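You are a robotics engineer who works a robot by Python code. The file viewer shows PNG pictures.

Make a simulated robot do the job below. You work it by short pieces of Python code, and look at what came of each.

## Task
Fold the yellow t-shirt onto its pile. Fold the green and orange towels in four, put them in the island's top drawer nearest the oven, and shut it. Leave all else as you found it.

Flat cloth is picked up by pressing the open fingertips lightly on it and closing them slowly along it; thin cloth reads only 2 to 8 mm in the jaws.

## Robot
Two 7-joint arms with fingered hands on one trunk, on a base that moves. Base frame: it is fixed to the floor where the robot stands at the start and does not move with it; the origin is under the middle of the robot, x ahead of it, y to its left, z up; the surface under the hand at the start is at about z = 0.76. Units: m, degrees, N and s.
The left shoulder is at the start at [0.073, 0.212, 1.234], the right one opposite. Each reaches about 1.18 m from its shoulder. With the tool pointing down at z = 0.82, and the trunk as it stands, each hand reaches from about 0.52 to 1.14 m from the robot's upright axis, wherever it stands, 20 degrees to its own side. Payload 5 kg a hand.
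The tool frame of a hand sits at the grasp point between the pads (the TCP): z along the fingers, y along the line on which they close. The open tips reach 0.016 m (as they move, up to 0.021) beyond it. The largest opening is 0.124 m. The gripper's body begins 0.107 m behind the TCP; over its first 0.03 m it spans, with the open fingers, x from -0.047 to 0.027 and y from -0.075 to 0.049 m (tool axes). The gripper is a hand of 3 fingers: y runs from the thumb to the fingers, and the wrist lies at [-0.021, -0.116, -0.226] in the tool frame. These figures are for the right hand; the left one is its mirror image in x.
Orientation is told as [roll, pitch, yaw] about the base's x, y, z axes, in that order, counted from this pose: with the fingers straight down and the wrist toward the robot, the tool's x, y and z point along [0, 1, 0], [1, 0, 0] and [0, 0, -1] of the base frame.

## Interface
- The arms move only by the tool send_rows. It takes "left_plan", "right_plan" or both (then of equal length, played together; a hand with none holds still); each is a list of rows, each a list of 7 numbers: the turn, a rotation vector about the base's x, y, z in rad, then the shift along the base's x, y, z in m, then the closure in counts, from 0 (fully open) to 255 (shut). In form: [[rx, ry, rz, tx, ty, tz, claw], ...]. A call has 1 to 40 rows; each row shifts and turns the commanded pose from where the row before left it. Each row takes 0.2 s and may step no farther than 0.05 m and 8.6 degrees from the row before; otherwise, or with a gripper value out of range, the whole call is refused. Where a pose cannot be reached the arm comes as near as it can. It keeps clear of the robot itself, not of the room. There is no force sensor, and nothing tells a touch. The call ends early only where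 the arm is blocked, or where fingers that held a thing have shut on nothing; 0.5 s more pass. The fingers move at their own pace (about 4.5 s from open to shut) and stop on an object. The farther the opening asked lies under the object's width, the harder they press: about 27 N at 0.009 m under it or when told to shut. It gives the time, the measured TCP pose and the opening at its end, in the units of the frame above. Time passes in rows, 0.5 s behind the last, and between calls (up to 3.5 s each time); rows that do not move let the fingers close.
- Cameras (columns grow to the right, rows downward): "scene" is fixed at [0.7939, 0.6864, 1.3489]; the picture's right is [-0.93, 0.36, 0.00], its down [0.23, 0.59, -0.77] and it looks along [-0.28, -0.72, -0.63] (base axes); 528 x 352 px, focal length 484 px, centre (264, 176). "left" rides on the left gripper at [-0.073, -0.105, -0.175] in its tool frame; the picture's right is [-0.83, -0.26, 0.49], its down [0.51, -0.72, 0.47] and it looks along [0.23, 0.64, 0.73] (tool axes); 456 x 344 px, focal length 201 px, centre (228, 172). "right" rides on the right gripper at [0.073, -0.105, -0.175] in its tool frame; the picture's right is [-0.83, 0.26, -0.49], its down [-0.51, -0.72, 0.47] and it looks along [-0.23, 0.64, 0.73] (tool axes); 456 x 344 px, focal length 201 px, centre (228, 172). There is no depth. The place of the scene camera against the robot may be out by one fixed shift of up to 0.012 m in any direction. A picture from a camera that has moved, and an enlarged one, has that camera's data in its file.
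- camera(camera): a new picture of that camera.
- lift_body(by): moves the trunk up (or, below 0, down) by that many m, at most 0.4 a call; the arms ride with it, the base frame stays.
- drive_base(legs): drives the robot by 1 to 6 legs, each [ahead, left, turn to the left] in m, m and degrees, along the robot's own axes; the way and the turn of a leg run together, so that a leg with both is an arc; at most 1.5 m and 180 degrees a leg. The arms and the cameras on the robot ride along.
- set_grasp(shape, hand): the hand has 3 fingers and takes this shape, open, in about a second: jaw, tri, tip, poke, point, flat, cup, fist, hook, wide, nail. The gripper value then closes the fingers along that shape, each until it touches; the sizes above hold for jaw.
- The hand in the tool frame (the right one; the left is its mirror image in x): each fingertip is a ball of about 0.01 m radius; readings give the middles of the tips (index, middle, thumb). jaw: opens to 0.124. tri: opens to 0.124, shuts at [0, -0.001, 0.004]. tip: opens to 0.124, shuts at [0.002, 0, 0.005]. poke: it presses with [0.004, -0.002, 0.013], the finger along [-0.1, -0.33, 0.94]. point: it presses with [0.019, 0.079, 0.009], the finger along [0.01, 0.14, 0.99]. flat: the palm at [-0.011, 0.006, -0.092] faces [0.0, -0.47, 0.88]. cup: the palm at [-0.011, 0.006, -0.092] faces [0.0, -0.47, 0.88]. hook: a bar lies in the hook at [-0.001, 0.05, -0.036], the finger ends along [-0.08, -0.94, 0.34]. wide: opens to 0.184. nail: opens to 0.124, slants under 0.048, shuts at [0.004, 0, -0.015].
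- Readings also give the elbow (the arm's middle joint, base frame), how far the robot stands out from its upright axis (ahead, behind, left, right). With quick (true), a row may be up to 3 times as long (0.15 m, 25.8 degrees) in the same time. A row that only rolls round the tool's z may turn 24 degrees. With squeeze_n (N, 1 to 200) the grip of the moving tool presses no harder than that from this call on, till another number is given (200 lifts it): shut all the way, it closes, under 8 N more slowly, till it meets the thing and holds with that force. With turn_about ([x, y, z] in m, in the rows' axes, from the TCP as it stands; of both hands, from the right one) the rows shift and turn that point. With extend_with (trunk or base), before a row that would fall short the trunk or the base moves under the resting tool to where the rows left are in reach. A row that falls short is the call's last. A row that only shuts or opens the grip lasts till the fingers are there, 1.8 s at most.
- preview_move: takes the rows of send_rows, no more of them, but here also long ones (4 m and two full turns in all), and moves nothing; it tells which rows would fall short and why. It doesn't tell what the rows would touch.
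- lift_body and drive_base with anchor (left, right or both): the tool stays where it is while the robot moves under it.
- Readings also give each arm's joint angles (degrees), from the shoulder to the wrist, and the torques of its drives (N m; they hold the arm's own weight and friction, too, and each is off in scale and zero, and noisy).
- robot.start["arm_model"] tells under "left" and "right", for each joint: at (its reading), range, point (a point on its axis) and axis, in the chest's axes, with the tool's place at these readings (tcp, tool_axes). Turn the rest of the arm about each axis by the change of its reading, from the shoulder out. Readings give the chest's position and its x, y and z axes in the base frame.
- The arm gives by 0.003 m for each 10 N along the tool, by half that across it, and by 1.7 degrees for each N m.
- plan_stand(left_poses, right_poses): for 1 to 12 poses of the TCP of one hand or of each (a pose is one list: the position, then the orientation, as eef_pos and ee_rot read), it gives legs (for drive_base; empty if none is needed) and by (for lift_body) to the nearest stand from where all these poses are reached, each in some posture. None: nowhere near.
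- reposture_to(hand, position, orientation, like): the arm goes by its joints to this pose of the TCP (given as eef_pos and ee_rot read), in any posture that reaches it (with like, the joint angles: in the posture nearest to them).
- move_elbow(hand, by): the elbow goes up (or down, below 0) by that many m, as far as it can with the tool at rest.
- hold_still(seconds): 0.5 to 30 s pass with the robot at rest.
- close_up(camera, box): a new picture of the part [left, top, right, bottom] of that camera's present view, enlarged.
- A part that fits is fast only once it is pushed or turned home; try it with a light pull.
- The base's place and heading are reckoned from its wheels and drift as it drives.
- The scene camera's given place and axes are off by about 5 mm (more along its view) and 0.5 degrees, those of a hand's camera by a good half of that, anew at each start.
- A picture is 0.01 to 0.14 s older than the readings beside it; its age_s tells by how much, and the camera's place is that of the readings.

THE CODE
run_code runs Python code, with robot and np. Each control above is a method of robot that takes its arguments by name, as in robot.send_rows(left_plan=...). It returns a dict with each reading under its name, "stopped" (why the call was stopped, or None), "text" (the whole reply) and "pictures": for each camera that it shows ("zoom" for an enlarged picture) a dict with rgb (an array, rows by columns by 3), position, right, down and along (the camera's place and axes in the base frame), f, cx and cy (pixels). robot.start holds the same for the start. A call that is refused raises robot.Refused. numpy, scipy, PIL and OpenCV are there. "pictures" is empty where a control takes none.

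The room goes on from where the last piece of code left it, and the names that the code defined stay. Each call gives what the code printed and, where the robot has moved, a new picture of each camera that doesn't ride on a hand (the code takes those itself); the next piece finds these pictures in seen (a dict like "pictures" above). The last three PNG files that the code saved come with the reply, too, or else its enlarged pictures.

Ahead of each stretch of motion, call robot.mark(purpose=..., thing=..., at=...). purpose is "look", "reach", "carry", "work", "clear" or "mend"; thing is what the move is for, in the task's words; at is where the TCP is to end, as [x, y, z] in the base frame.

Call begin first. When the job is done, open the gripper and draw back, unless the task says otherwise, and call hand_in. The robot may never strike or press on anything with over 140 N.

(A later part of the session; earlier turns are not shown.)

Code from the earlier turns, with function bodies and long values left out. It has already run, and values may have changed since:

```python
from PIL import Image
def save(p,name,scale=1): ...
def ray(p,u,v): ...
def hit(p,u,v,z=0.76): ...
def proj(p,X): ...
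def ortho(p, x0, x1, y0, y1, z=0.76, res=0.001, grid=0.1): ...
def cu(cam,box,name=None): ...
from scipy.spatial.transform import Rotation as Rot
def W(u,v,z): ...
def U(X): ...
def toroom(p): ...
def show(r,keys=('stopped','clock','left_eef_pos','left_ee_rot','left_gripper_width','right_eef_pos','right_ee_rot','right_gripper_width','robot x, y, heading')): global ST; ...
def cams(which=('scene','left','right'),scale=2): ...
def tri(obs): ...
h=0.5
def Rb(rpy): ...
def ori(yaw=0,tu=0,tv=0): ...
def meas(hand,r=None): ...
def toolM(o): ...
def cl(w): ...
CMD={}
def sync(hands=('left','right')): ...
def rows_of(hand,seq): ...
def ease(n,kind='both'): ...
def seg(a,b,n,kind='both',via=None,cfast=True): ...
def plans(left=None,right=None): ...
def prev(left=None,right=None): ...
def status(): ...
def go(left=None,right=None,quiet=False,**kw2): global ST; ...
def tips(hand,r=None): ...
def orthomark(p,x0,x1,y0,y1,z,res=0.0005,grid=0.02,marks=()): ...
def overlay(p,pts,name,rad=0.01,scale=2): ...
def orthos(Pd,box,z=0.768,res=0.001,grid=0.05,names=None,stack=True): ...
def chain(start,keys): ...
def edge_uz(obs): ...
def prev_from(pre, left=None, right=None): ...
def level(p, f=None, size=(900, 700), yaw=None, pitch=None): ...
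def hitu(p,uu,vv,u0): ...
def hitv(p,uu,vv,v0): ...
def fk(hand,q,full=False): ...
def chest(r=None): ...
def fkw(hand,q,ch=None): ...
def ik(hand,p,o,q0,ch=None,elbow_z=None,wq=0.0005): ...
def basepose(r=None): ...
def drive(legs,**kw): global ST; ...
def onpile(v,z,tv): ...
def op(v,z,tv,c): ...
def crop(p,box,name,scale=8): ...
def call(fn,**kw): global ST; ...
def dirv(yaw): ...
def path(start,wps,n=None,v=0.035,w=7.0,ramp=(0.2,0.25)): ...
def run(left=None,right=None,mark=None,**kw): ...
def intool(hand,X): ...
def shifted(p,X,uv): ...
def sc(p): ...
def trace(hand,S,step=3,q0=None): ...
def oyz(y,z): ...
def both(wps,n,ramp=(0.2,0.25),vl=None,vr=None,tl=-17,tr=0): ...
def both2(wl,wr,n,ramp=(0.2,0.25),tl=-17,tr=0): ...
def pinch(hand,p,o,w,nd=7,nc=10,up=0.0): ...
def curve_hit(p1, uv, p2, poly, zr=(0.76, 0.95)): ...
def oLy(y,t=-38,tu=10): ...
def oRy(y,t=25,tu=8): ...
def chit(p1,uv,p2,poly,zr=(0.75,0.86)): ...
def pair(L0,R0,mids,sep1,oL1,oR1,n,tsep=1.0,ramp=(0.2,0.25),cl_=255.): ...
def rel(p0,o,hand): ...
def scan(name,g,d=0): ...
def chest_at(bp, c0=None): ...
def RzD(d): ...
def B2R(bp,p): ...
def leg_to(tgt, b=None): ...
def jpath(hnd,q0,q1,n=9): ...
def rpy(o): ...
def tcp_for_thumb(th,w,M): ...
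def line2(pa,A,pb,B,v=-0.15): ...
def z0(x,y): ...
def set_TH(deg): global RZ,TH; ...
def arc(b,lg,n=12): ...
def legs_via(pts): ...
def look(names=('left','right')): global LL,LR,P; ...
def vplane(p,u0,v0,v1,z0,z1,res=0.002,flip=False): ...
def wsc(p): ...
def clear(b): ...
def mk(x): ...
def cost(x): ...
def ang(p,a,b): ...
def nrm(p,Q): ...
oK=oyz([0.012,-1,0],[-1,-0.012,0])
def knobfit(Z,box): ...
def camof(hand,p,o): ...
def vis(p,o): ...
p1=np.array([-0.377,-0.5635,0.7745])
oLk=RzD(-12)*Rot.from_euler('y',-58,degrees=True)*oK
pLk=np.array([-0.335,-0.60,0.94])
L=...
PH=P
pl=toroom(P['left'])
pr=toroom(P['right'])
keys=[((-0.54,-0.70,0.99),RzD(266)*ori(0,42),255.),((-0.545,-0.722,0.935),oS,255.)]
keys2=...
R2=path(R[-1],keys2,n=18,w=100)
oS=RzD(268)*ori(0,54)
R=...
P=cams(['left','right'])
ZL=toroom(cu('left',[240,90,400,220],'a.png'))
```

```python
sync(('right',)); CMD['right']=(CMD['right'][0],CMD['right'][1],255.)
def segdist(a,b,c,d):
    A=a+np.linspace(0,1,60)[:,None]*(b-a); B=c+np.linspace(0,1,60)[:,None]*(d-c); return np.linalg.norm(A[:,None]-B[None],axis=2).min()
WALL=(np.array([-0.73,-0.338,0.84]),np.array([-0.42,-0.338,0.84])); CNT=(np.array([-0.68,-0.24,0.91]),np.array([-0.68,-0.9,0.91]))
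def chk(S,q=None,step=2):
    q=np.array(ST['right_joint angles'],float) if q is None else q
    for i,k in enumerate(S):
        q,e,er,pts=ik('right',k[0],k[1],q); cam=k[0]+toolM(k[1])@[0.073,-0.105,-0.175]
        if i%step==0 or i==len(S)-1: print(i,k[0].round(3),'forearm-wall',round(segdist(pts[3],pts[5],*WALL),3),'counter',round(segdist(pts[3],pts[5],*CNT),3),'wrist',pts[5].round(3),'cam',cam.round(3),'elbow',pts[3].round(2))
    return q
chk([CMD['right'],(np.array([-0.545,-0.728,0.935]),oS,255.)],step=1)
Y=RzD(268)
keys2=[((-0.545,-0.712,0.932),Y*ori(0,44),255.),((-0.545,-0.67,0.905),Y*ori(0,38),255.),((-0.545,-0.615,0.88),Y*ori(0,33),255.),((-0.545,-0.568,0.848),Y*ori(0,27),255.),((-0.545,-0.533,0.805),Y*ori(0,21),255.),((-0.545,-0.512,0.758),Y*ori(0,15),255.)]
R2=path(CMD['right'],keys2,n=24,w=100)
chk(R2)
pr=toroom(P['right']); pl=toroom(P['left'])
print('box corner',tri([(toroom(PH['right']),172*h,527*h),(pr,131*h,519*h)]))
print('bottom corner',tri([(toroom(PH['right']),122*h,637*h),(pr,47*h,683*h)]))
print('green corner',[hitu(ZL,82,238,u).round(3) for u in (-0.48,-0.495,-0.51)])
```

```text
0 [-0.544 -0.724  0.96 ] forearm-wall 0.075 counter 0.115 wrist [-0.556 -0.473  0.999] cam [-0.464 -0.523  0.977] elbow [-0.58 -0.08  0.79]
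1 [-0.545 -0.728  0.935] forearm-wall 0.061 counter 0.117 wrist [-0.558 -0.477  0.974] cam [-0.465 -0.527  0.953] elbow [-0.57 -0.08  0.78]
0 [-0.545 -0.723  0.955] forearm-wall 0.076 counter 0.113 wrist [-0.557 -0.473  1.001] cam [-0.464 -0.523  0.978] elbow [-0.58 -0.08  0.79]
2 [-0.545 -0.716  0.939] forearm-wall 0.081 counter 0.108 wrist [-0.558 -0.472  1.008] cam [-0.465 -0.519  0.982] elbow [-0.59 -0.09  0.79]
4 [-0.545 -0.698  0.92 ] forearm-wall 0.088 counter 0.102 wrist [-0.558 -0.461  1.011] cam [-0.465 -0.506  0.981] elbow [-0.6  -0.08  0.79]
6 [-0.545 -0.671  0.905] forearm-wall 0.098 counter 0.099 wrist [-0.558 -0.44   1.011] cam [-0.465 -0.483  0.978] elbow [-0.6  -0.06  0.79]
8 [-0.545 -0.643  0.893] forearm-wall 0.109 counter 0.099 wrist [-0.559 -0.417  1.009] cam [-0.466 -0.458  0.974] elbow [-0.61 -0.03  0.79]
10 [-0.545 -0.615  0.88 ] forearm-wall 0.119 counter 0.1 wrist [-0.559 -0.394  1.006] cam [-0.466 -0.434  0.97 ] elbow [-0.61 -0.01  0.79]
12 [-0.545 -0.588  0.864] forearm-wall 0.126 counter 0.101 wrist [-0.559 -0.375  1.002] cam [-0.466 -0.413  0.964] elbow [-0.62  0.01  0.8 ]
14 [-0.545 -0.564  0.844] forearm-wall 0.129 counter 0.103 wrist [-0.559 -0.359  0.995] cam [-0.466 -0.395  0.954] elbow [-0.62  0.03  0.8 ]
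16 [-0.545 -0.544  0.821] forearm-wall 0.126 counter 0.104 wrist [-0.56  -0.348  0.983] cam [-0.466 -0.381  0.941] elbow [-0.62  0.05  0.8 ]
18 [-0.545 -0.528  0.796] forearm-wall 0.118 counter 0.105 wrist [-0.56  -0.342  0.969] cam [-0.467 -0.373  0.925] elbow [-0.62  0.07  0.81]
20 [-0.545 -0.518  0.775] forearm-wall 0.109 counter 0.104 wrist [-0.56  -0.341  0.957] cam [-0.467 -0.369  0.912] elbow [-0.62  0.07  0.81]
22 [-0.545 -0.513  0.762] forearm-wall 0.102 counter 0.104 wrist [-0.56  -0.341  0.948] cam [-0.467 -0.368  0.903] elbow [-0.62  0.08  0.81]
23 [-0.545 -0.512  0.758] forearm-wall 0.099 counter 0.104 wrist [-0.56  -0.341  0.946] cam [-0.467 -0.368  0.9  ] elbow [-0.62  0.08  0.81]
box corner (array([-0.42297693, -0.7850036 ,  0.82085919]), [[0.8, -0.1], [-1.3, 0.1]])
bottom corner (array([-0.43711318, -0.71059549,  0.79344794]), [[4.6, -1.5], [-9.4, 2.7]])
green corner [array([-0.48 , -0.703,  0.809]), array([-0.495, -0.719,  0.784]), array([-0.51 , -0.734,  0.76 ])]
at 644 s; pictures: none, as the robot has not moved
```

```python
k1=[((-0.545,-0.727,0.935),Y*ori(0,42),255.),((-0.545,-0.715,0.906),Y*ori(0,33),255.),((-0.545,-0.675,0.896),Y*ori(0,33),255.),((-0.545,-0.615,0.879),Y*ori(0,32),255.)]
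R=path(CMD['right'],k1,n=15,w=5,ramp=(0.15,0.15))
chk(R)
run(None,R,mark=('carry','green and orange towels',[-0.545,-0.50,0.75]))
P=cams(['left','right'])
ZL=toroom(cu('left',[250,110,400,240],'a.png'))
```

```text
0 [-0.545 -0.725  0.959] forearm-wall 0.076 counter 0.113 wrist [-0.557 -0.474  1.002] cam [-0.464 -0.524  0.98 ] elbow [-0.58 -0.09  0.79]
2 [-0.545 -0.727  0.95 ] forearm-wall 0.079 counter 0.108 wrist [-0.557 -0.481  1.014] cam [-0.465 -0.529  0.988] elbow [-0.59 -0.1   0.79]
4 [-0.545 -0.727  0.937] forearm-wall 0.081 counter 0.102 wrist [-0.558 -0.488  1.024] cam [-0.465 -0.534  0.994] elbow [-0.6  -0.11  0.8 ]
6 [-0.545 -0.724  0.92 ] forearm-wall 0.082 counter 0.097 wrist [-0.558 -0.494  1.028] cam [-0.465 -0.536  0.995] elbow [-0.6  -0.12  0.8 ]
8 [-0.545 -0.709  0.903] forearm-wall 0.085 counter 0.094 wrist [-0.559 -0.488  1.029] cam [-0.466 -0.528  0.993] elbow [-0.61 -0.11  0.8 ]
10 [-0.545 -0.672  0.895] forearm-wall 0.099 counter 0.094 wrist [-0.559 -0.451  1.021] cam [-0.466 -0.491  0.985] elbow [-0.61 -0.07  0.8 ]
12 [-0.545 -0.635  0.885] forearm-wall 0.112 counter 0.096 wrist [-0.559 -0.416  1.014] cam [-0.466 -0.456  0.977] elbow [-0.61 -0.03  0.8 ]
14 [-0.545 -0.615  0.879] forearm-wall 0.119 counter 0.099 wrist [-0.559 -0.397  1.009] cam [-0.466 -0.436  0.972] elbow [-0.61 -0.01  0.79]
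right_plan 15 max step 0.019 2.7
every row is in reach
right fingertips at the last pose, as now bent (base frame): [[-0.479, -0.668, 0.879], [-0.507, -0.67, 0.878], [-0.491, -0.649, 0.866]]
left uvz [-0.3354 -0.5994  0.9403] err mm [-0.4  0.6  0.3] rot err [ 0.1 -0.  -0.2] w 0.0289 
   q [64.3, 35.5, -45.0, 127.3, 36.4, -75.4, 72.5] tq [32.89, 9.55, 15.41, 5.92, -0.79, 1.2, 0.31] 
   tips [[-0.0077, 0.0247, 0.0054], [0.0157, 0.0257, 0.0042], [0.0001, -0.0245, 0.0039]] elbow [ 0.203 -0.388  0.928]
right uvz [-0.5449 -0.6153  0.8786] err mm [ 0.1 -0.3 -0.4] rot err [-0.1 -0.2 -0.2] w 0.0 
   q [26.3, 23.0, -3.3, 128.7, 13.5, -55.1, 12.9] tq [22.32, 7.69, 5.11, 22.15, -0.3, 1.64, 0.15] 
   tips [[0.0125, 0.0065, 0.005], [-0.0156, 0.0079, 0.0059], [0.0014, -0.0151, 0.0053]] elbow [-0.611 -0.012  0.794]
stopped None clock 647.3 chest [-0.212 -0.034  1.245]
at 648 s; pictures: scene, left.png, right.png, a.png
```

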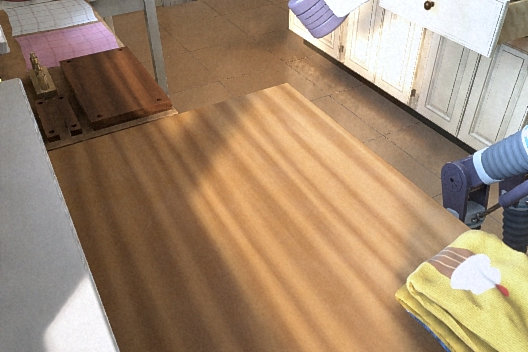

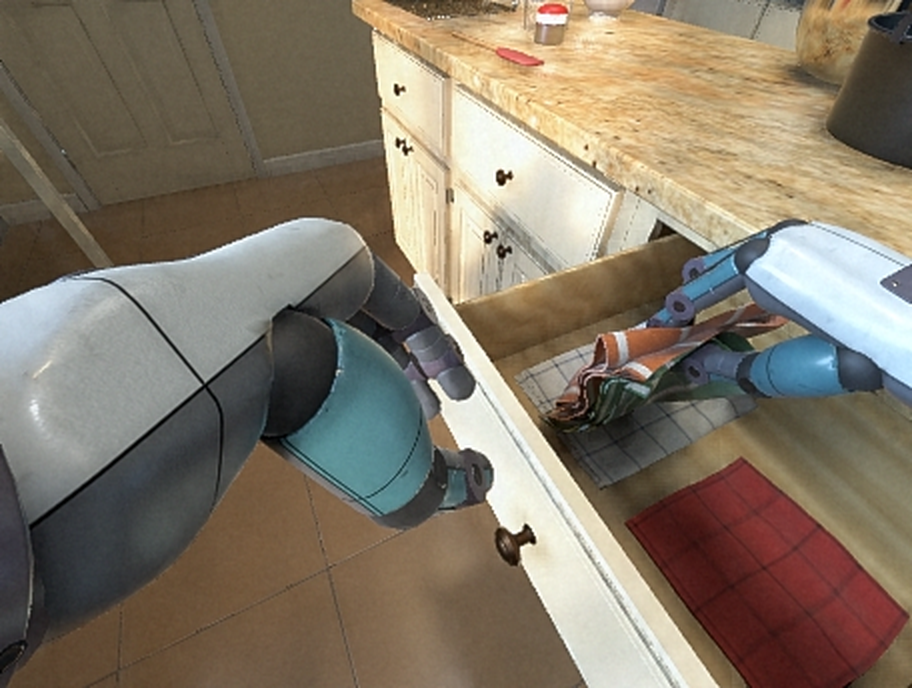

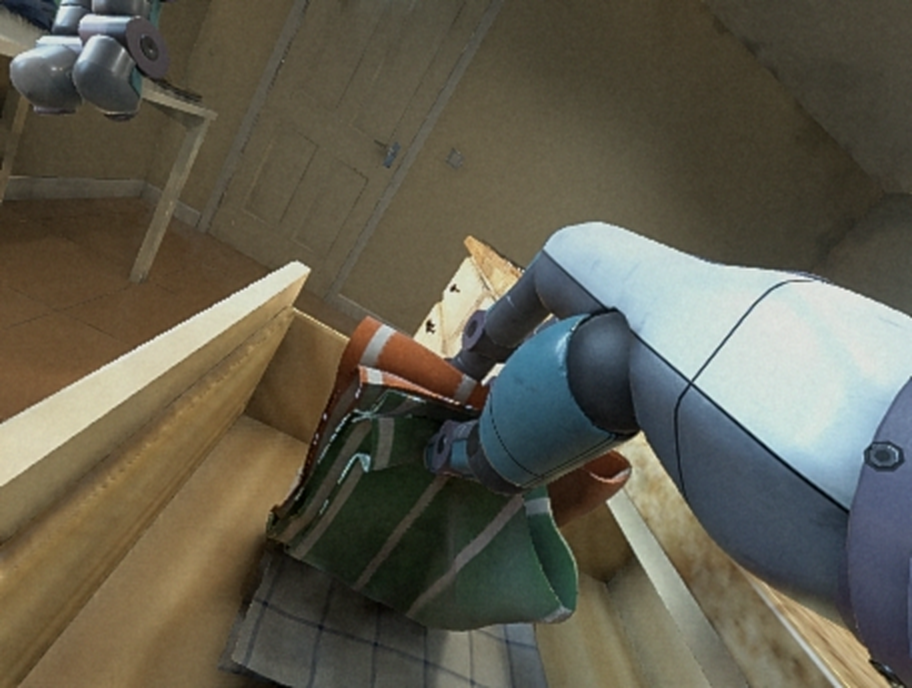

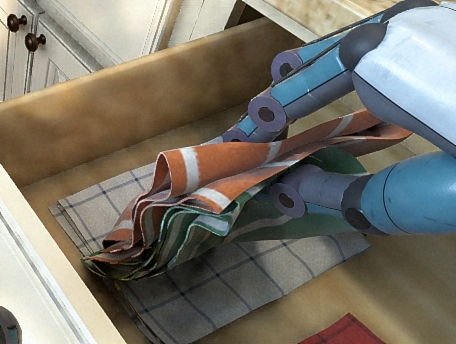

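```python
pr=toroom(P['right']); pl=toroom(P['left'])
print('white near-front corner',tri([(pl,599*h,488*h),(pr,219*h,664*h)]))
print('bottom corner',tri([(toroom(PH['right']),122*h,637*h),(pr,243*h,414*h)]))
print('green tip',tri([(ZL,82,260),(pr,272*h,507*h)]))
for z in (0.705,0.72): print(z,[hit(pr,x*h,y*h,z).round(3) for x,y in [(268,535),(290,553),(355,587),(410,617)]])
cu('right',[120,230,240,330],'a.png')
```

```text
white near-front corner (array([-0.50296134, -0.58094944,  0.71023389]), [[-0.3, 2.1], [4.3, -3.5]])
bottom corner (array([-0.43177212, -0.78151274,  0.69845202]), [[-0.8, 0.1], [0.7, 0.1]])
green tip (array([-0.49284898, -0.67890726,  0.7187066 ]), [[-1.4, 4.4], [2.8, -1.5]])
0.705 [array([-0.497, -0.663,  0.705]), array([-0.517, -0.656,  0.705]), array([-0.571, -0.649,  0.705]), array([-0.618, -0.641,  0.705])]
0.72 [array([-0.495, -0.651,  0.72 ]), array([-0.514, -0.644,  0.72 ]), array([-0.565, -0.637,  0.72 ]), array([-0.61 , -0.629,  0.72 ])]
at 648 s; pictures: a.png
```

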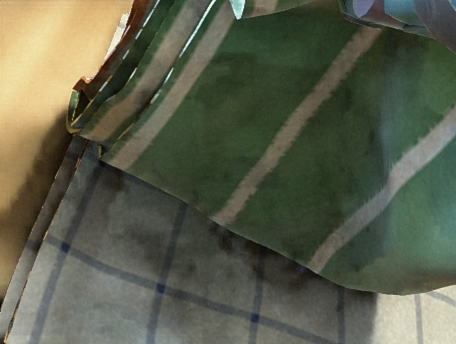

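```python
k2=[((-0.545,-0.57,0.862),Y*ori(0,30),255.),((-0.545,-0.53,0.83),Y*ori(0,26),255.),((-0.545,-0.503,0.79),Y*ori(0,21),255.),((-0.545,-0.491,0.747),Y*ori(0,17),255.)]
R=path(CMD['right'],k2,n=14,w=100,ramp=(0.15,0.35))
chk(R)
run(None,R,mark=('carry','green and orange towels',R[-1][0]))
P=cams(['left','right'])
ZL=toroom(cu('left',[250,150,456,320],'a.png'))
```

```text
0 [-0.545 -0.608  0.877] forearm-wall 0.122 counter 0.099 wrist [-0.559 -0.39   1.008] cam [-0.466 -0.429  0.971] elbow [-0.61 -0.01  0.8 ]
2 [-0.545 -0.579  0.867] forearm-wall 0.131 counter 0.104 wrist [-0.559 -0.365  1.002] cam [-0.466 -0.403  0.964] elbow [-0.61  0.02  0.8 ]
4 [-0.545 -0.55   0.849] forearm-wall 0.137 counter 0.108 wrist [-0.559 -0.341  0.993] cam [-0.466 -0.378  0.954] elbow [-0.62  0.05  0.8 ]
6 [-0.545 -0.525  0.825] forearm-wall 0.134 counter 0.111 wrist [-0.559 -0.324  0.979] cam [-0.466 -0.358  0.938] elbow [-0.62  0.08  0.81]
8 [-0.545 -0.506  0.797] forearm-wall 0.124 counter 0.111 wrist [-0.56  -0.314  0.963] cam [-0.466 -0.346  0.92 ] elbow [-0.62  0.1   0.81]
10 [-0.545 -0.496  0.769] forearm-wall 0.108 counter 0.11 wrist [-0.56  -0.312  0.945] cam [-0.467 -0.342  0.901] elbow [-0.61  0.11  0.81]
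12 [-0.545 -0.492  0.752] forearm-wall 0.096 counter 0.11 wrist [-0.56  -0.313  0.932] cam [-0.467 -0.342  0.887] elbow [-0.61  0.11  0.81]
13 [-0.545 -0.491  0.747] forearm-wall 0.092 counter 0.11 wrist [-0.56  -0.314  0.929] cam [-0.467 -0.342  0.884] elbow [-0.61  0.11  0.81]
right_plan 14 max step 0.017 1.8
every row is in reach
right fingertips at the last pose, as now bent (base frame): [[-0.489, -0.543, 0.744], [-0.517, -0.545, 0.743], [-0.501, -0.522, 0.737]]
left uvz [-0.3354 -0.5992  0.9405] err mm [-0.4  0.8  0.5] rot err [ 0.1 -0.  -0.2] w 0.0289 
   q [64.3, 35.5, -45.1, 127.3, 36.4, -75.4, 72.5] tq [32.41, 9.83, 15.42, 5.68, -0.74, 1.27, 0.33] 
   tips [[-0.0077, 0.0247, 0.0054], [0.0157, 0.0257, 0.0042], [0.0001, -0.0245, 0.0039]] elbow [ 0.203 -0.388  0.928]
right uvz [-0.5451 -0.4908  0.7465] err mm [-0.1  0.2 -0.5] rot err [ 0.   0.2 -0.1] w 0.0 
   q [10.2, 25.7, -1.6, 130.8, 14.5, -56.2, 12.5] tq [12.31, 8.28, 5.18, 22.42, -0.04, 1.2, -0.01] 
   tips [[0.0125, 0.0065, 0.005], [-0.0156, 0.0079, 0.0059], [0.0014, -0.0151, 0.0053]] elbow [-0.612  0.111  0.813]
stopped None clock 650.7 chest [-0.212 -0.033  1.245]
at 651 s; pictures: scene, left.png, right.png, a.png
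```

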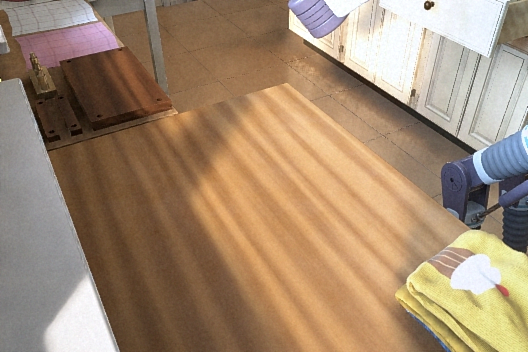

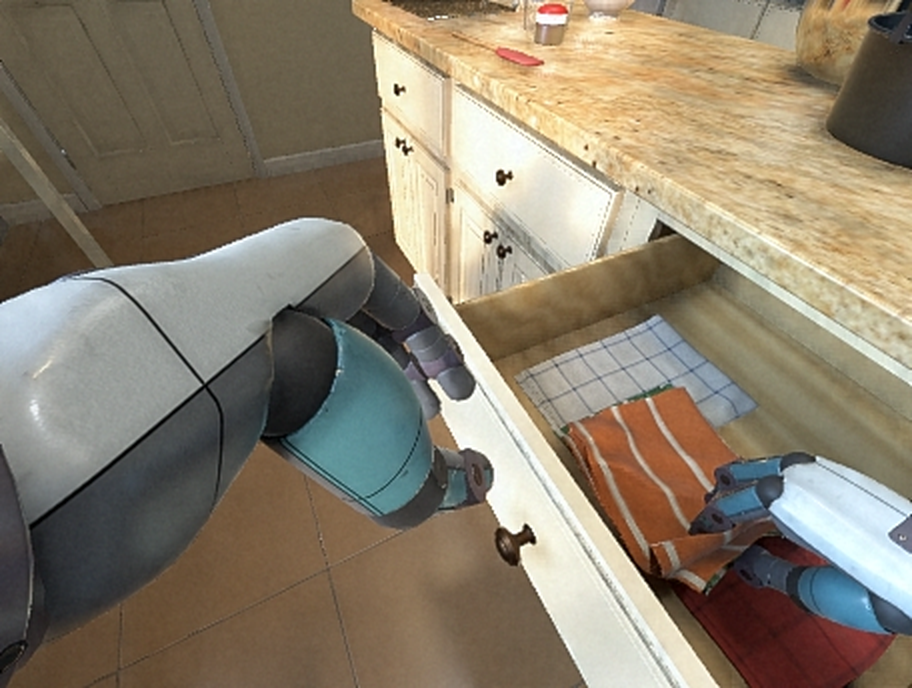

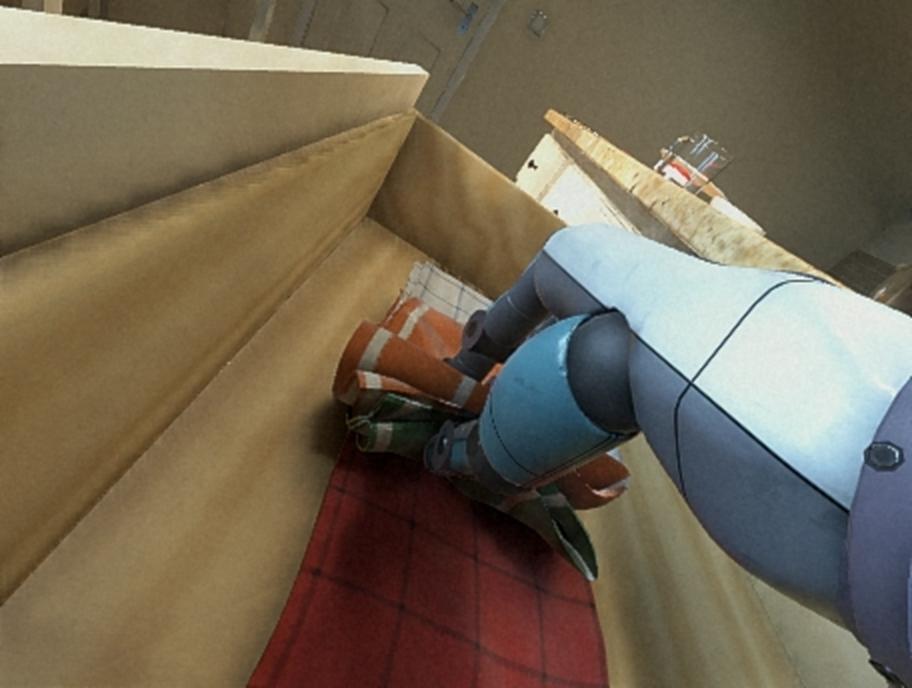

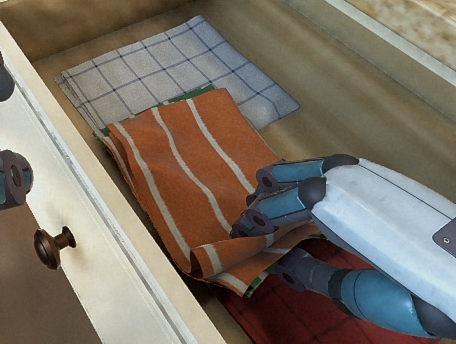

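```python
p0=CMD['right'][0]; o0=CMD['right'][1]
R=seg(CMD['right'],(p0+[0,0.012,0.003],o0,cl(0.04)),8,'lin',cfast=True)
R+=path(R[-1],[(p0+[0,0.034,0.012],Y*ori(0,15),cl(0.045)),(p0+[0,0.036,0.05],Y*ori(0,14),cl(0.045)),((-0.54,-0.49,0.87),Y*ori(0,18),cl(0.045)),((-0.53,-0.565,0.96),Y*ori(0,26),cl(0.045))],n=20,w=100,ramp=(0.4,0.2))
chk(R); trace('right',R[8:],3)
run(None,R,mark=('clear','green and orange towels',R[-1][0]))
P=cams(['left','right'])
ZL=toroom(cu('left',[250,170,456,344],'a.png'))
```

```text
0 [-0.545 -0.49   0.747] forearm-wall 0.093 counter 0.11 wrist [-0.56  -0.312  0.929] cam [-0.467 -0.341  0.884] elbow [-0.61  0.11  0.81]
2 [-0.545 -0.486  0.748] forearm-wall 0.094 counter 0.11 wrist [-0.56  -0.309  0.93 ] cam [-0.467 -0.338  0.885] elbow [-0.61  0.12  0.81]
4 [-0.545 -0.484  0.749] forearm-wall 0.096 counter 0.111 wrist [-0.56  -0.306  0.931] cam [-0.467 -0.335  0.886] elbow [-0.61  0.12  0.82]
6 [-0.545 -0.48   0.75 ] forearm-wall 0.098 counter 0.111 wrist [-0.56  -0.303  0.931] cam [-0.467 -0.332  0.886] elbow [-0.61  0.12  0.82]
8 [-0.545 -0.474  0.751] forearm-wall 0.102 counter 0.112 wrist [-0.56  -0.298  0.934] cam [-0.467 -0.326  0.888] elbow [-0.61  0.13  0.82]
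10 [-0.545 -0.46   0.756] forearm-wall 0.114 counter 0.113 wrist [-0.56  -0.287  0.942] cam [-0.467 -0.314  0.896] elbow [-0.62  0.14  0.82]
12 [-0.545 -0.456  0.776] forearm-wall 0.135 counter 0.115 wrist [-0.561 -0.286  0.965] cam [-0.467 -0.313  0.919] elbow [-0.63  0.13  0.83]
14 [-0.545 -0.455  0.803] forearm-wall 0.161 counter 0.121 wrist [-0.56  -0.287  0.993] cam [-0.467 -0.313  0.947] elbow [-0.64  0.12  0.83]
16 [-0.543 -0.467  0.834] forearm-wall 0.18 counter 0.125 wrist [-0.559 -0.293  1.019] cam [-0.465 -0.321  0.974] elbow [-0.64  0.1   0.82]
18 [-0.541 -0.486  0.863] forearm-wall 0.19 counter 0.125 wrist [-0.556 -0.306  1.043] cam [-0.462 -0.335  0.998] elbow [-0.65  0.06  0.82]
20 [-0.538 -0.504  0.891] forearm-wall 0.195 counter 0.122 wrist [-0.553 -0.318  1.064] cam [-0.46  -0.349  1.021] elbow [-0.65  0.04  0.82]
22 [-0.535 -0.525  0.918] forearm-wall 0.194 counter 0.116 wrist [-0.55  -0.332  1.084] cam [-0.457 -0.364  1.041] elbow [-0.65  0.    0.81]
24 [-0.532 -0.547  0.942] forearm-wall 0.188 counter 0.107 wrist [-0.547 -0.348  1.1  ] cam [-0.454 -0.382  1.059] elbow [-0.65 -0.03  0.81]
26 [-0.53  -0.561  0.957] forearm-wall 0.182 counter 0.101 wrist [-0.545 -0.359  1.11 ] cam [-0.452 -0.393  1.069] elbow [-0.65 -0.05  0.81]
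27 [-0.53  -0.565  0.96 ] forearm-wall 0.18 counter 0.099 wrist [-0.544 -0.361  1.112] cam [-0.451 -0.397  1.071] elbow [-0.65 -0.05  0.81]
0 [-0.545 -0.474  0.751] q [  8.  26.  -1. 133.  15. -56.  13.] err 0.0 0.0 elbow [-0.61  0.13  0.82] wrist [-0.56 -0.3   0.93]
3 [-0.545 -0.456  0.764] q [  7.  27.   1. 136.  16. -60.  14.] err 0.0 0.0 elbow [-0.62  0.13  0.83] wrist [-0.56 -0.29  0.95]
6 [-0.545 -0.455  0.803] q [  9.  29.   2. 139.  18. -66.  15.] err 0.0 0.0 elbow [-0.64  0.12  0.83] wrist [-0.56 -0.29  0.99]
9 [-0.542 -0.476  0.849] q [ 15.  29.   1. 141.  19. -70.  16.] err 0.0 0.0 elbow [-0.64  0.08  0.82] wrist [-0.56 -0.3   1.03]
12 [-0.538 -0.504  0.891] q [ 21.  29.   0. 142.  19. -74.  17.] err 0.0 0.0 elbow [-0.65  0.04  0.82] wrist [-0.55 -0.32  1.06]
15 [-0.534 -0.536  0.931] q [ 27.  28.  -1. 141.  19. -75.  18.] err 0.0 0.0 elbow [-0.65 -0.01  0.81] wrist [-0.55 -0.34  1.09]
18 [-0.53  -0.561  0.957] q [ 32.  27.  -3. 140.  18. -76.  18.] err 0.0 0.0 elbow [-0.65 -0.05  0.81] wrist [-0.54 -0.36  1.11]
19 [-0.53  -0.565  0.96 ] q [ 32.  27.  -3. 140.  18. -76.  18.] err 0.0 0.0 elbow [-0.65 -0.05  0.81] wrist [-0.54 -0.36  1.11]
right_plan 28 max step 0.017 1.2
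every row is in reach
right fingertips at the last pose, as now bent (base frame): [[-0.468, -0.616, 0.958], [-0.496, -0.618, 0.958], [-0.48, -0.596, 0.949]]
left uvz [-0.3355 -0.5993  0.9404] err mm [-0.5  0.7  0.4] rot err [ 0.1 -0.  -0.2] w 0.0289 
   q [64.3, 35.5, -45.1, 127.3, 36.3, -75.4, 72.5] tq [32.06, 10.43, 15.71, 5.56, -0.69, 1.33, 0.31] 
   tips [[-0.0077, 0.0247, 0.0054], [0.0157, 0.0257, 0.0042], [0.0001, -0.0245, 0.0039]] elbow [ 0.203 -0.388  0.928]
right uvz [-0.53   -0.5653  0.9599] err mm [ 0.  -0.3 -0.1] rot err [ 0.3 -0.2 -0.1] w 0.0445 
   q [32.6, 27.4, -3.0, 139.5, 18.4, -76.6, 18.2] tq [22.81, 9.8, 5.33, 15.56, -0.52, 1.49, 0.06] 
   tips [[0.0085, 0.032, 0.0056], [-0.0156, 0.0323, 0.0048], [0.0005, -0.0331, 0.004]] elbow [-0.653 -0.052  0.816]
stopped None clock 656.8 chest [-0.212 -0.033  1.245]
at 657 s; pictures: scene, left.png, right.png, a.png
```

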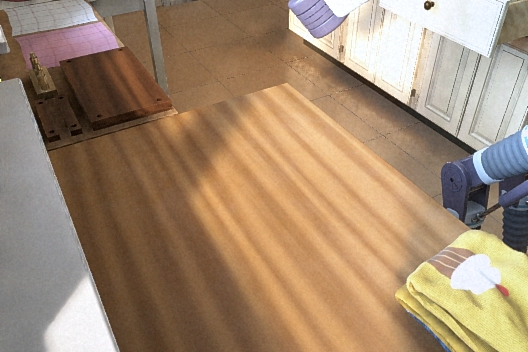

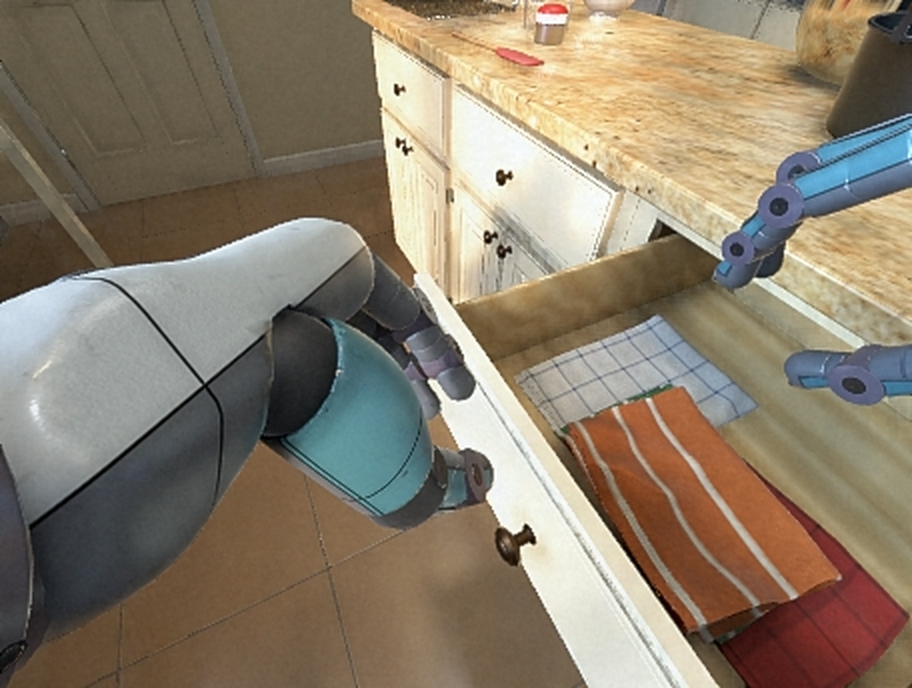

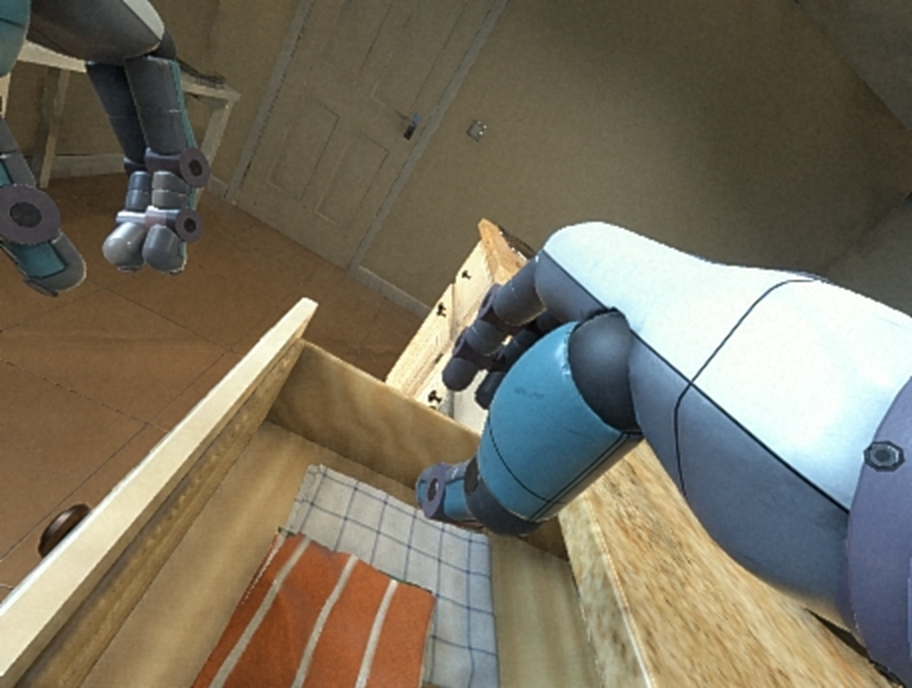

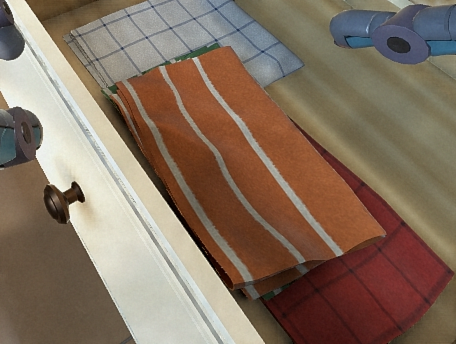

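```python
Za=toroom(cu('left',[325,270,425,344],'a.png')); Zb=toroom(cu('left',[270,180,360,250],'b.png')); Zc=toroom(cu('right',[100,250,230,344],'c.png'))
pl=toroom(P['left']); pr=toroom(P['right'])
for a,b in [((576,424),(305,542)),((612,408),(354,558)),((648,399),(395,582)),((684,387),(434,597))]: print(tri([(pl,a[0]*h,a[1]*h),(pr,b[0]*h,b[1]*h)]))
print('knob',hitu(pl,507*h,547*h,-0.371))
```

```text
(array([-0.52559318, -0.65048279,  0.7160344 ]), [[-0.3, 2.6], [2.9, -2.3]])
(array([-0.57259746, -0.64596393,  0.72537083]), [[-0.4, 2.3], [2.5, -2.0]])
(array([-0.61608858, -0.63465086,  0.73070347]), [[-0.4, 2.3], [2.4, -2.1]])
(array([-0.64805964, -0.62096047,  0.75141147]), [[-0.5, 2.6], [2.6, -2.4]])
knob [-0.371      -0.56617735  0.77735463]
at 657 s; pictures: a.png, b.png, c.png
```

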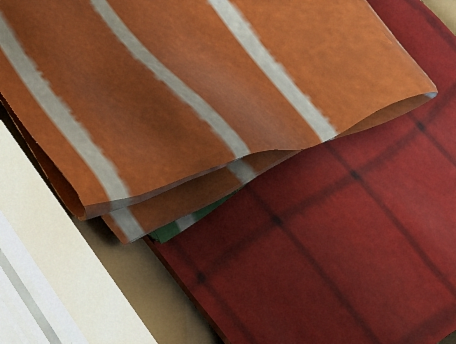

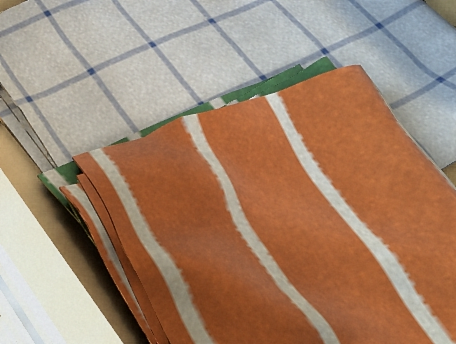

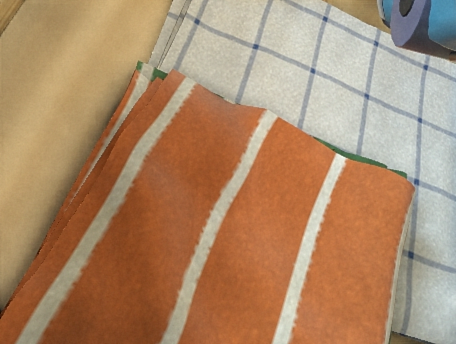

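```python
oP=Rot.from_euler('y',-10,degrees=True)*oyz([0,-1,0],[-1,0,0]); print(toolM(oP).round(2))
c_=cl(0.004)
L=path(CMD['left'],[((-0.325,-0.625,0.85),RzD(-5)*Rot.from_euler('y',-30,degrees=True)*oK,c_),((-0.345,-0.638,0.79),oP,c_),((-0.372,-0.64,0.785),oP,c_)],n=14,w=7,ramp=(0.2,0.3))
d=np.cumsum([0.006,0.008,0.011,0.014,0.017]+[0.019]*10+[0.017,0.015,0.012,0.01,0.008,0.006,0.005,0.004,0.003,0.002]); d=d/d[-1]*0.3285
L+=[(np.array([-0.372-x,-0.64,0.785]),oP,c_) for x in d]
R=path(CMD['right'],[((-0.52,-0.60,1.03),RzD(264)*ori(0,34),cl(0.09))],n=9,w=100)
print(len(L),L[-1][0]); trace('left',L,4); trace('right',R,4)
run(L,R,mark=('work',"island's top drawer nearest the oven",L[-1][0]))
P=cams(['left','right']); print(tips('left'))
```

```text
[[ 0.17  0.   -0.98]
 [ 0.   -1.    0.  ]
 [-0.98  0.   -0.17]]
39 [-0.7005 -0.64    0.785 ]
0 [-0.333 -0.602  0.934] q [ 63.  36. -44. 127.  36. -73.  73.] err 0.0 0.0 elbow [ 0.21 -0.38  0.92] wrist [-0.17 -0.51  1.11]
4 [-0.325 -0.618  0.879] q [ 49.  38. -39. 122.  35. -50.  75.] err 0.0 0.0 elbow [ 0.24 -0.3   0.88] wrist [-0.12 -0.52  1.  ]
8 [-0.33  -0.632  0.817] q [ 39.  35. -37. 112.  38. -23.  74.] err 0.0 0.0 elbow [ 0.23 -0.24  0.85] wrist [-0.11 -0.52  0.87]
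12 [-0.365 -0.64   0.786] q [ 39.  30. -40. 103.  41. -10.  73.] err 0.0 0.0 elbow [ 0.19 -0.23  0.82] wrist [-0.14 -0.52  0.8 ]
16 [-0.397 -0.64   0.785] q [ 39.  26. -40. 102.  38. -12.  72.] err 0.0 0.0 elbow [ 0.16 -0.23  0.81] wrist [-0.17 -0.52  0.8 ]
20 [-0.466 -0.64   0.785] q [ 39.  17. -39.  98.  33. -15.  71.] err 0.0 0.0 elbow [ 0.09 -0.23  0.79] wrist [-0.24 -0.52  0.8 ]
24 [-0.542 -0.64   0.785] q [ 40.   7. -39.  92.  28. -16.  70.] err 0.0 0.0 elbow [ 0.01 -0.23  0.78] wrist [-0.32 -0.52  0.8 ]
28 [-0.618 -0.64   0.785] q [ 42.  -1. -38.  85.  23. -16.  68.] err 0.0 0.0 elbow [-0.07 -0.23  0.78] wrist [-0.39 -0.52  0.8 ]
32 [-0.672 -0.64   0.785] q [ 44.  -8. -38.  79.  21. -15.  67.] err 0.0 0.0 elbow [-0.12 -0.23  0.79] wrist [-0.45 -0.52  0.8 ]
36 [-0.695 -0.64   0.785] q [ 44. -10. -38.  76.  19. -14.  67.] err 0.0 0.0 elbow [-0.14 -0.23  0.8 ] wrist [-0.47 -0.52  0.8 ]
38 [-0.7   -0.64   0.785] q [ 45. -11. -38.  75.  19. -14.  67.] err 0.0 0.0 elbow [-0.14 -0.23  0.8 ] wrist [-0.47 -0.52  0.8 ]
0 [-0.529 -0.567  0.964] q [ 33.  27.  -3. 140.  18. -76.  18.] err 0.0 0.0 elbow [-0.65 -0.05  0.82] wrist [-0.54 -0.36  1.11]
4 [-0.524 -0.585  1.001] q [ 37.  25.  -5. 140.  14. -77.  19.] err 0.0 0.0 elbow [-0.64 -0.09  0.81] wrist [-0.53 -0.37  1.14]
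8 [-0.52 -0.6   1.03] q [ 40.  24.  -6. 140.  10. -78.  20.] err 0.0 0.0 elbow [-0.63 -0.11  0.81] wrist [-0.52 -0.38  1.15]
left_plan 39 max step 0.019 4.9
right_plan 39 max step 0.011 1.2
every row is in reach
left fingertips at the last pose, as now bent (base frame): [[-0.65, -0.721, 0.793], [-0.645, -0.721, 0.769], [-0.652, -0.671, 0.785]]
right fingertips at the last pose, as now bent (base frame): [[-0.459, -0.671, 1.043], [-0.484, -0.671, 1.043], [-0.467, -0.617, 1.008]]
left uvz [-0.7017 -0.6394  0.7858] err mm [-1.2  0.6  0.8] rot err [-0.  -0.1 -0.1] w 0.0048 
   q [48.4, -6.6, -44.8, 75.1, 1.1, -12.8, 93.1] tq [31.06, -13.32, 4.01, 13.4, -0.14, 1.85, 0.24] 
   tips [[-0.0087, 0.0117, 0.0048], [0.0153, 0.0112, 0.005], [-0.0002, -0.0129, 0.0033]] elbow [-0.117 -0.263  0.804]
right uvz [-0.52   -0.6005  1.0298] err mm [ 0.  -0.5 -0.2] rot err [ 0.1 -0.2  0.1] w 0.0904 
   q [40.1, 23.8, -5.9, 140.1, 10.6, -77.9, 20.4] tq [26.42, 6.68, 4.93, 15.07, -0.8, 1.54, 0.08] 
   tips [[0.0089, 0.0534, 0.0049], [-0.0157, 0.0543, 0.0053], [0.0003, -0.0557, 0.0042]] elbow [-0.633 -0.114  0.815]
stopped None clock 665.0 chest [-0.212 -0.034  1.245]
[array([-0.70793857, -0.65111767,  0.79352342]), array([-0.7039258 , -0.65062467,  0.76986027]), array([-0.70492826, -0.62652289,  0.78541819])]
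at 665 s; pictures: scene, left.png, right.png
```

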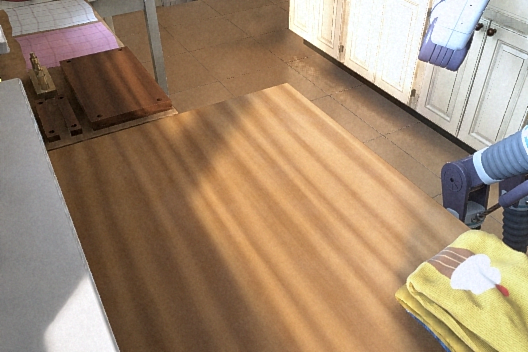

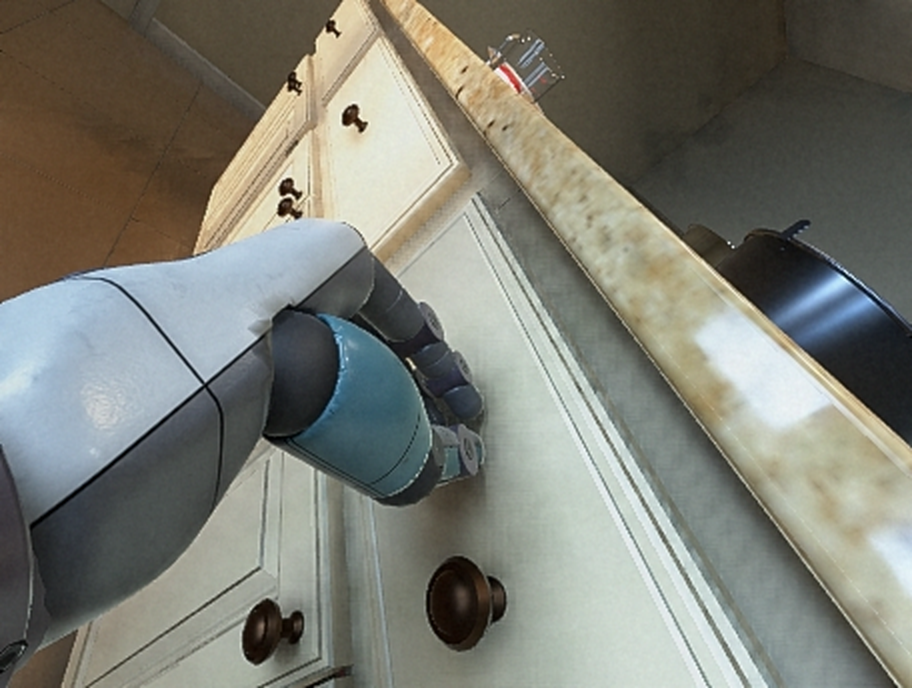

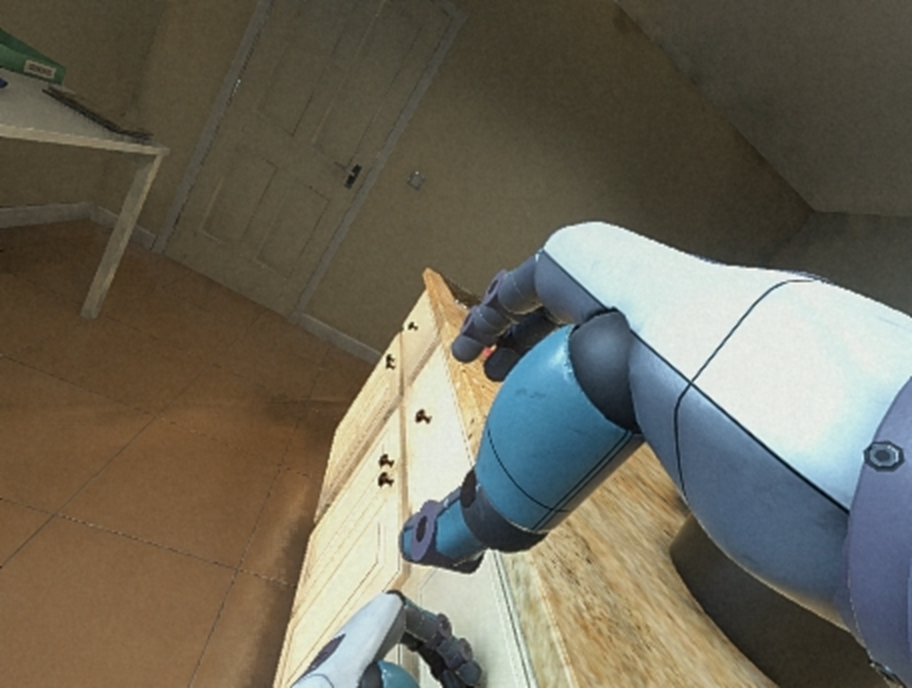

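```python
pl=toroom(P['left'])
Zk=toroom(cu('left',[200,265,280,340],'a.png')); Ze=toroom(cu('left',[195,50,295,140],'b.png'))
for nm,X in dict(dome=[-0.68285,-0.56149,0.77078],base=[-0.71278,-0.56309,0.76946]).items(): print(nm,proj(Zk,np.array(X)).round(),'if 5 mm out',proj(Zk,np.array(X)+[0.005,0,0]).round())
X=np.array([-0.7186,-0.81358,0.85567]); print('corner',proj(Ze,X).round(),'if 5 mm out',proj(Ze,X+[0.005,0,0]).round())
print('knob2',(proj(pl,np.array([-0.6934,-1.1103,0.7763]))/h).round())
Zr=toroom(cu('right',[200,240,300,344],'c.png'))
```

```text
dome [147. 175.] if 5 mm out [128. 177.]
base [241. 157.] if 5 mm out [226. 158.]
corner [197. 179.] if 5 mm out [190. 171.]
knob2 [347. 113.]
at 665 s; pictures: a.png, b.png, c.png
```

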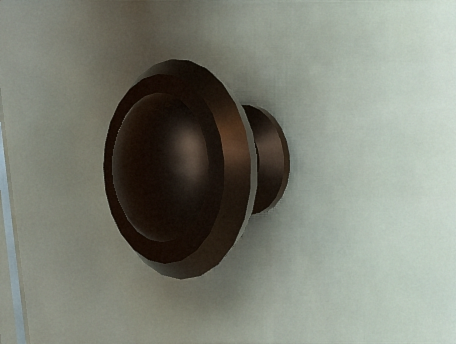

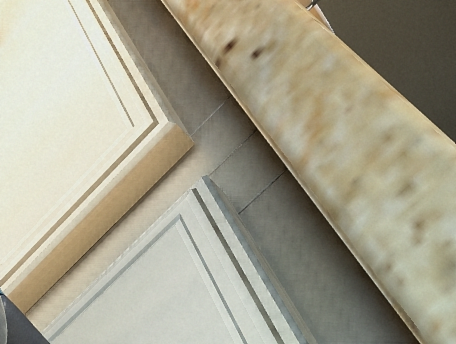

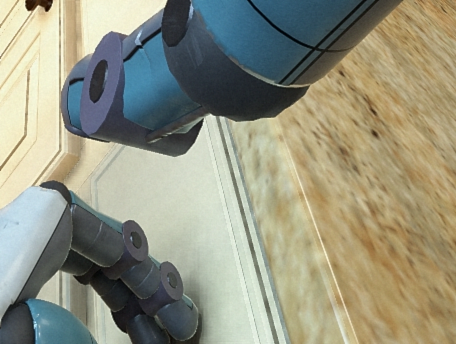

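```python
p=CMD['left'][0]+[-0.005,0,0]
run(seg(CMD['left'],(p,oP,c_),3,'lin'),None,mark=('work',"island's top drawer nearest the oven",p))
Ze2=toroom(cu('left',[195,50,295,140],'b.png')); Zk2=toroom(cu('left',[200,265,280,340],'a.png'))
print(proj(Ze2,hitv(Ze,205,176,-0.8136)).round(1), proj(Zk2,hitv(Zk,181,169,-0.5626)).round(1))
```

```text
left_plan 3 max step 0.002 0.0
every row is in reach
left fingertips at the last pose, as now bent (base frame): [[-0.656, -0.708, 0.794], [-0.652, -0.707, 0.769], [-0.655, -0.683, 0.785]]
left uvz [-0.7031 -0.6411  0.7867] err mm [ 2.4 -1.1  1.7] rot err [-0.   0.1  0.1] w 0.0051 
   q [49.3, -6.1, -46.2, 74.8, -3.9, -12.7, 99.6] tq [30.5, -17.33, 1.14, 13.08, -0.22, 1.88, 0.05] 
   tips [[-0.0084, 0.0105, 0.0041], [0.0153, 0.0112, 0.005], [0.0008, -0.0137, 0.0024]] elbow [-0.115 -0.27   0.806]
right uvz [-0.5189 -0.6006  1.0298] err mm [ 1.1 -0.6 -0.2] rot err [ 0.1 -0.1  0.2] w 0.0904 
   q [40.2, 23.8, -5.9, 140.1, 10.6, -78.0, 20.4] tq [26.36, 7.21, 5.17, 14.59, -0.55, 1.47, 0.29] 
   tips [[0.0089, 0.0534, 0.0049], [-0.0157, 0.0543, 0.0053], [0.0003, -0.0557, 0.0042]] elbow [-0.633 -0.114  0.815]
stopped None clock 666.0 chest [-0.211 -0.034  1.245]
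[203.2 179.1] [172.6 180.7]
at 666 s; pictures: scene, b.png, a.png
```

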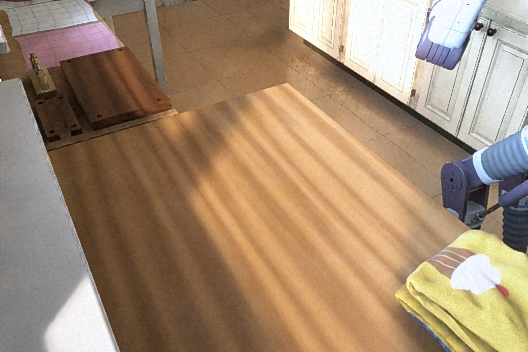

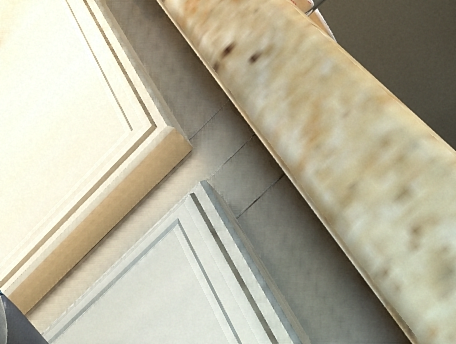

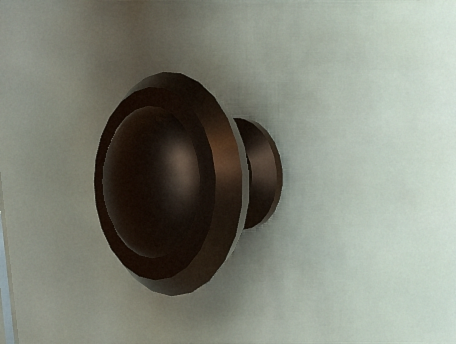

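```python
L=path(CMD['left'],[((-0.65,-0.64,0.787),oP,c_),((-0.46,-0.62,0.80),oP,0.)],n=12,w=100)
L+=[L[-1]]*2
R=[(CMD['right'][0],CMD['right'][1],0.)]*len(L)
run(L,R,mark=('clear',"island's top drawer nearest the oven",L[-1][0]))
P=cams(['left'])
cu('left',[170,40,330,200],'a.png')
cu('scene',[380,215,528,352],'b.png')
```

```text
left_plan 14 max step 0.025 0.0
right_plan 14 max step 0.0 0.0
every row is in reach
left fingertips at the last pose, as now bent (base frame): [[-0.412, -0.666, 0.808], [-0.409, -0.667, 0.784], [-0.412, -0.643, 0.799]]
right fingertips at the last pose, as now bent (base frame): [[-0.46, -0.69, 1.056], [-0.485, -0.689, 1.056], [-0.467, -0.598, 0.995]]
left uvz [-0.462  -0.6192  0.8009] err mm [-2.   0.8  0.9] rot err [-0.  -0.1 -0.2] w 0.1182 
   q [44.3, 24.3, -49.3, 102.4, 0.6, -14.4, 112.2] tq [27.01, 5.98, 11.37, 11.84, -0.36, 1.64, 0.15] 
   tips [[-0.0093, 0.0699, 0.0043], [0.0161, 0.0713, 0.0052], [0.0003, -0.0722, 0.0025]] elbow [ 0.137 -0.266  0.815]
right uvz [-0.5198 -0.6005  1.0297] err mm [ 0.2 -0.5 -0.3] rot err [ 0.1 -0.2  0.1] w 0.1239 
   q [40.1, 23.8, -5.9, 140.1, 10.6, -77.9, 20.4] tq [27.16, 6.63, 4.39, 14.97, -0.71, 1.52, 0.03] 
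   tips [[0.0094, 0.0713, 0.0041], [-0.016, 0.0714, 0.0049], [0.0004, -0.0723, 0.0017]] elbow [-0.633 -0.114  0.815]
stopped None clock 669.0 chest [-0.213 -0.034  1.245]
at 669 s; pictures: scene, left.png, a.png, b.png
```

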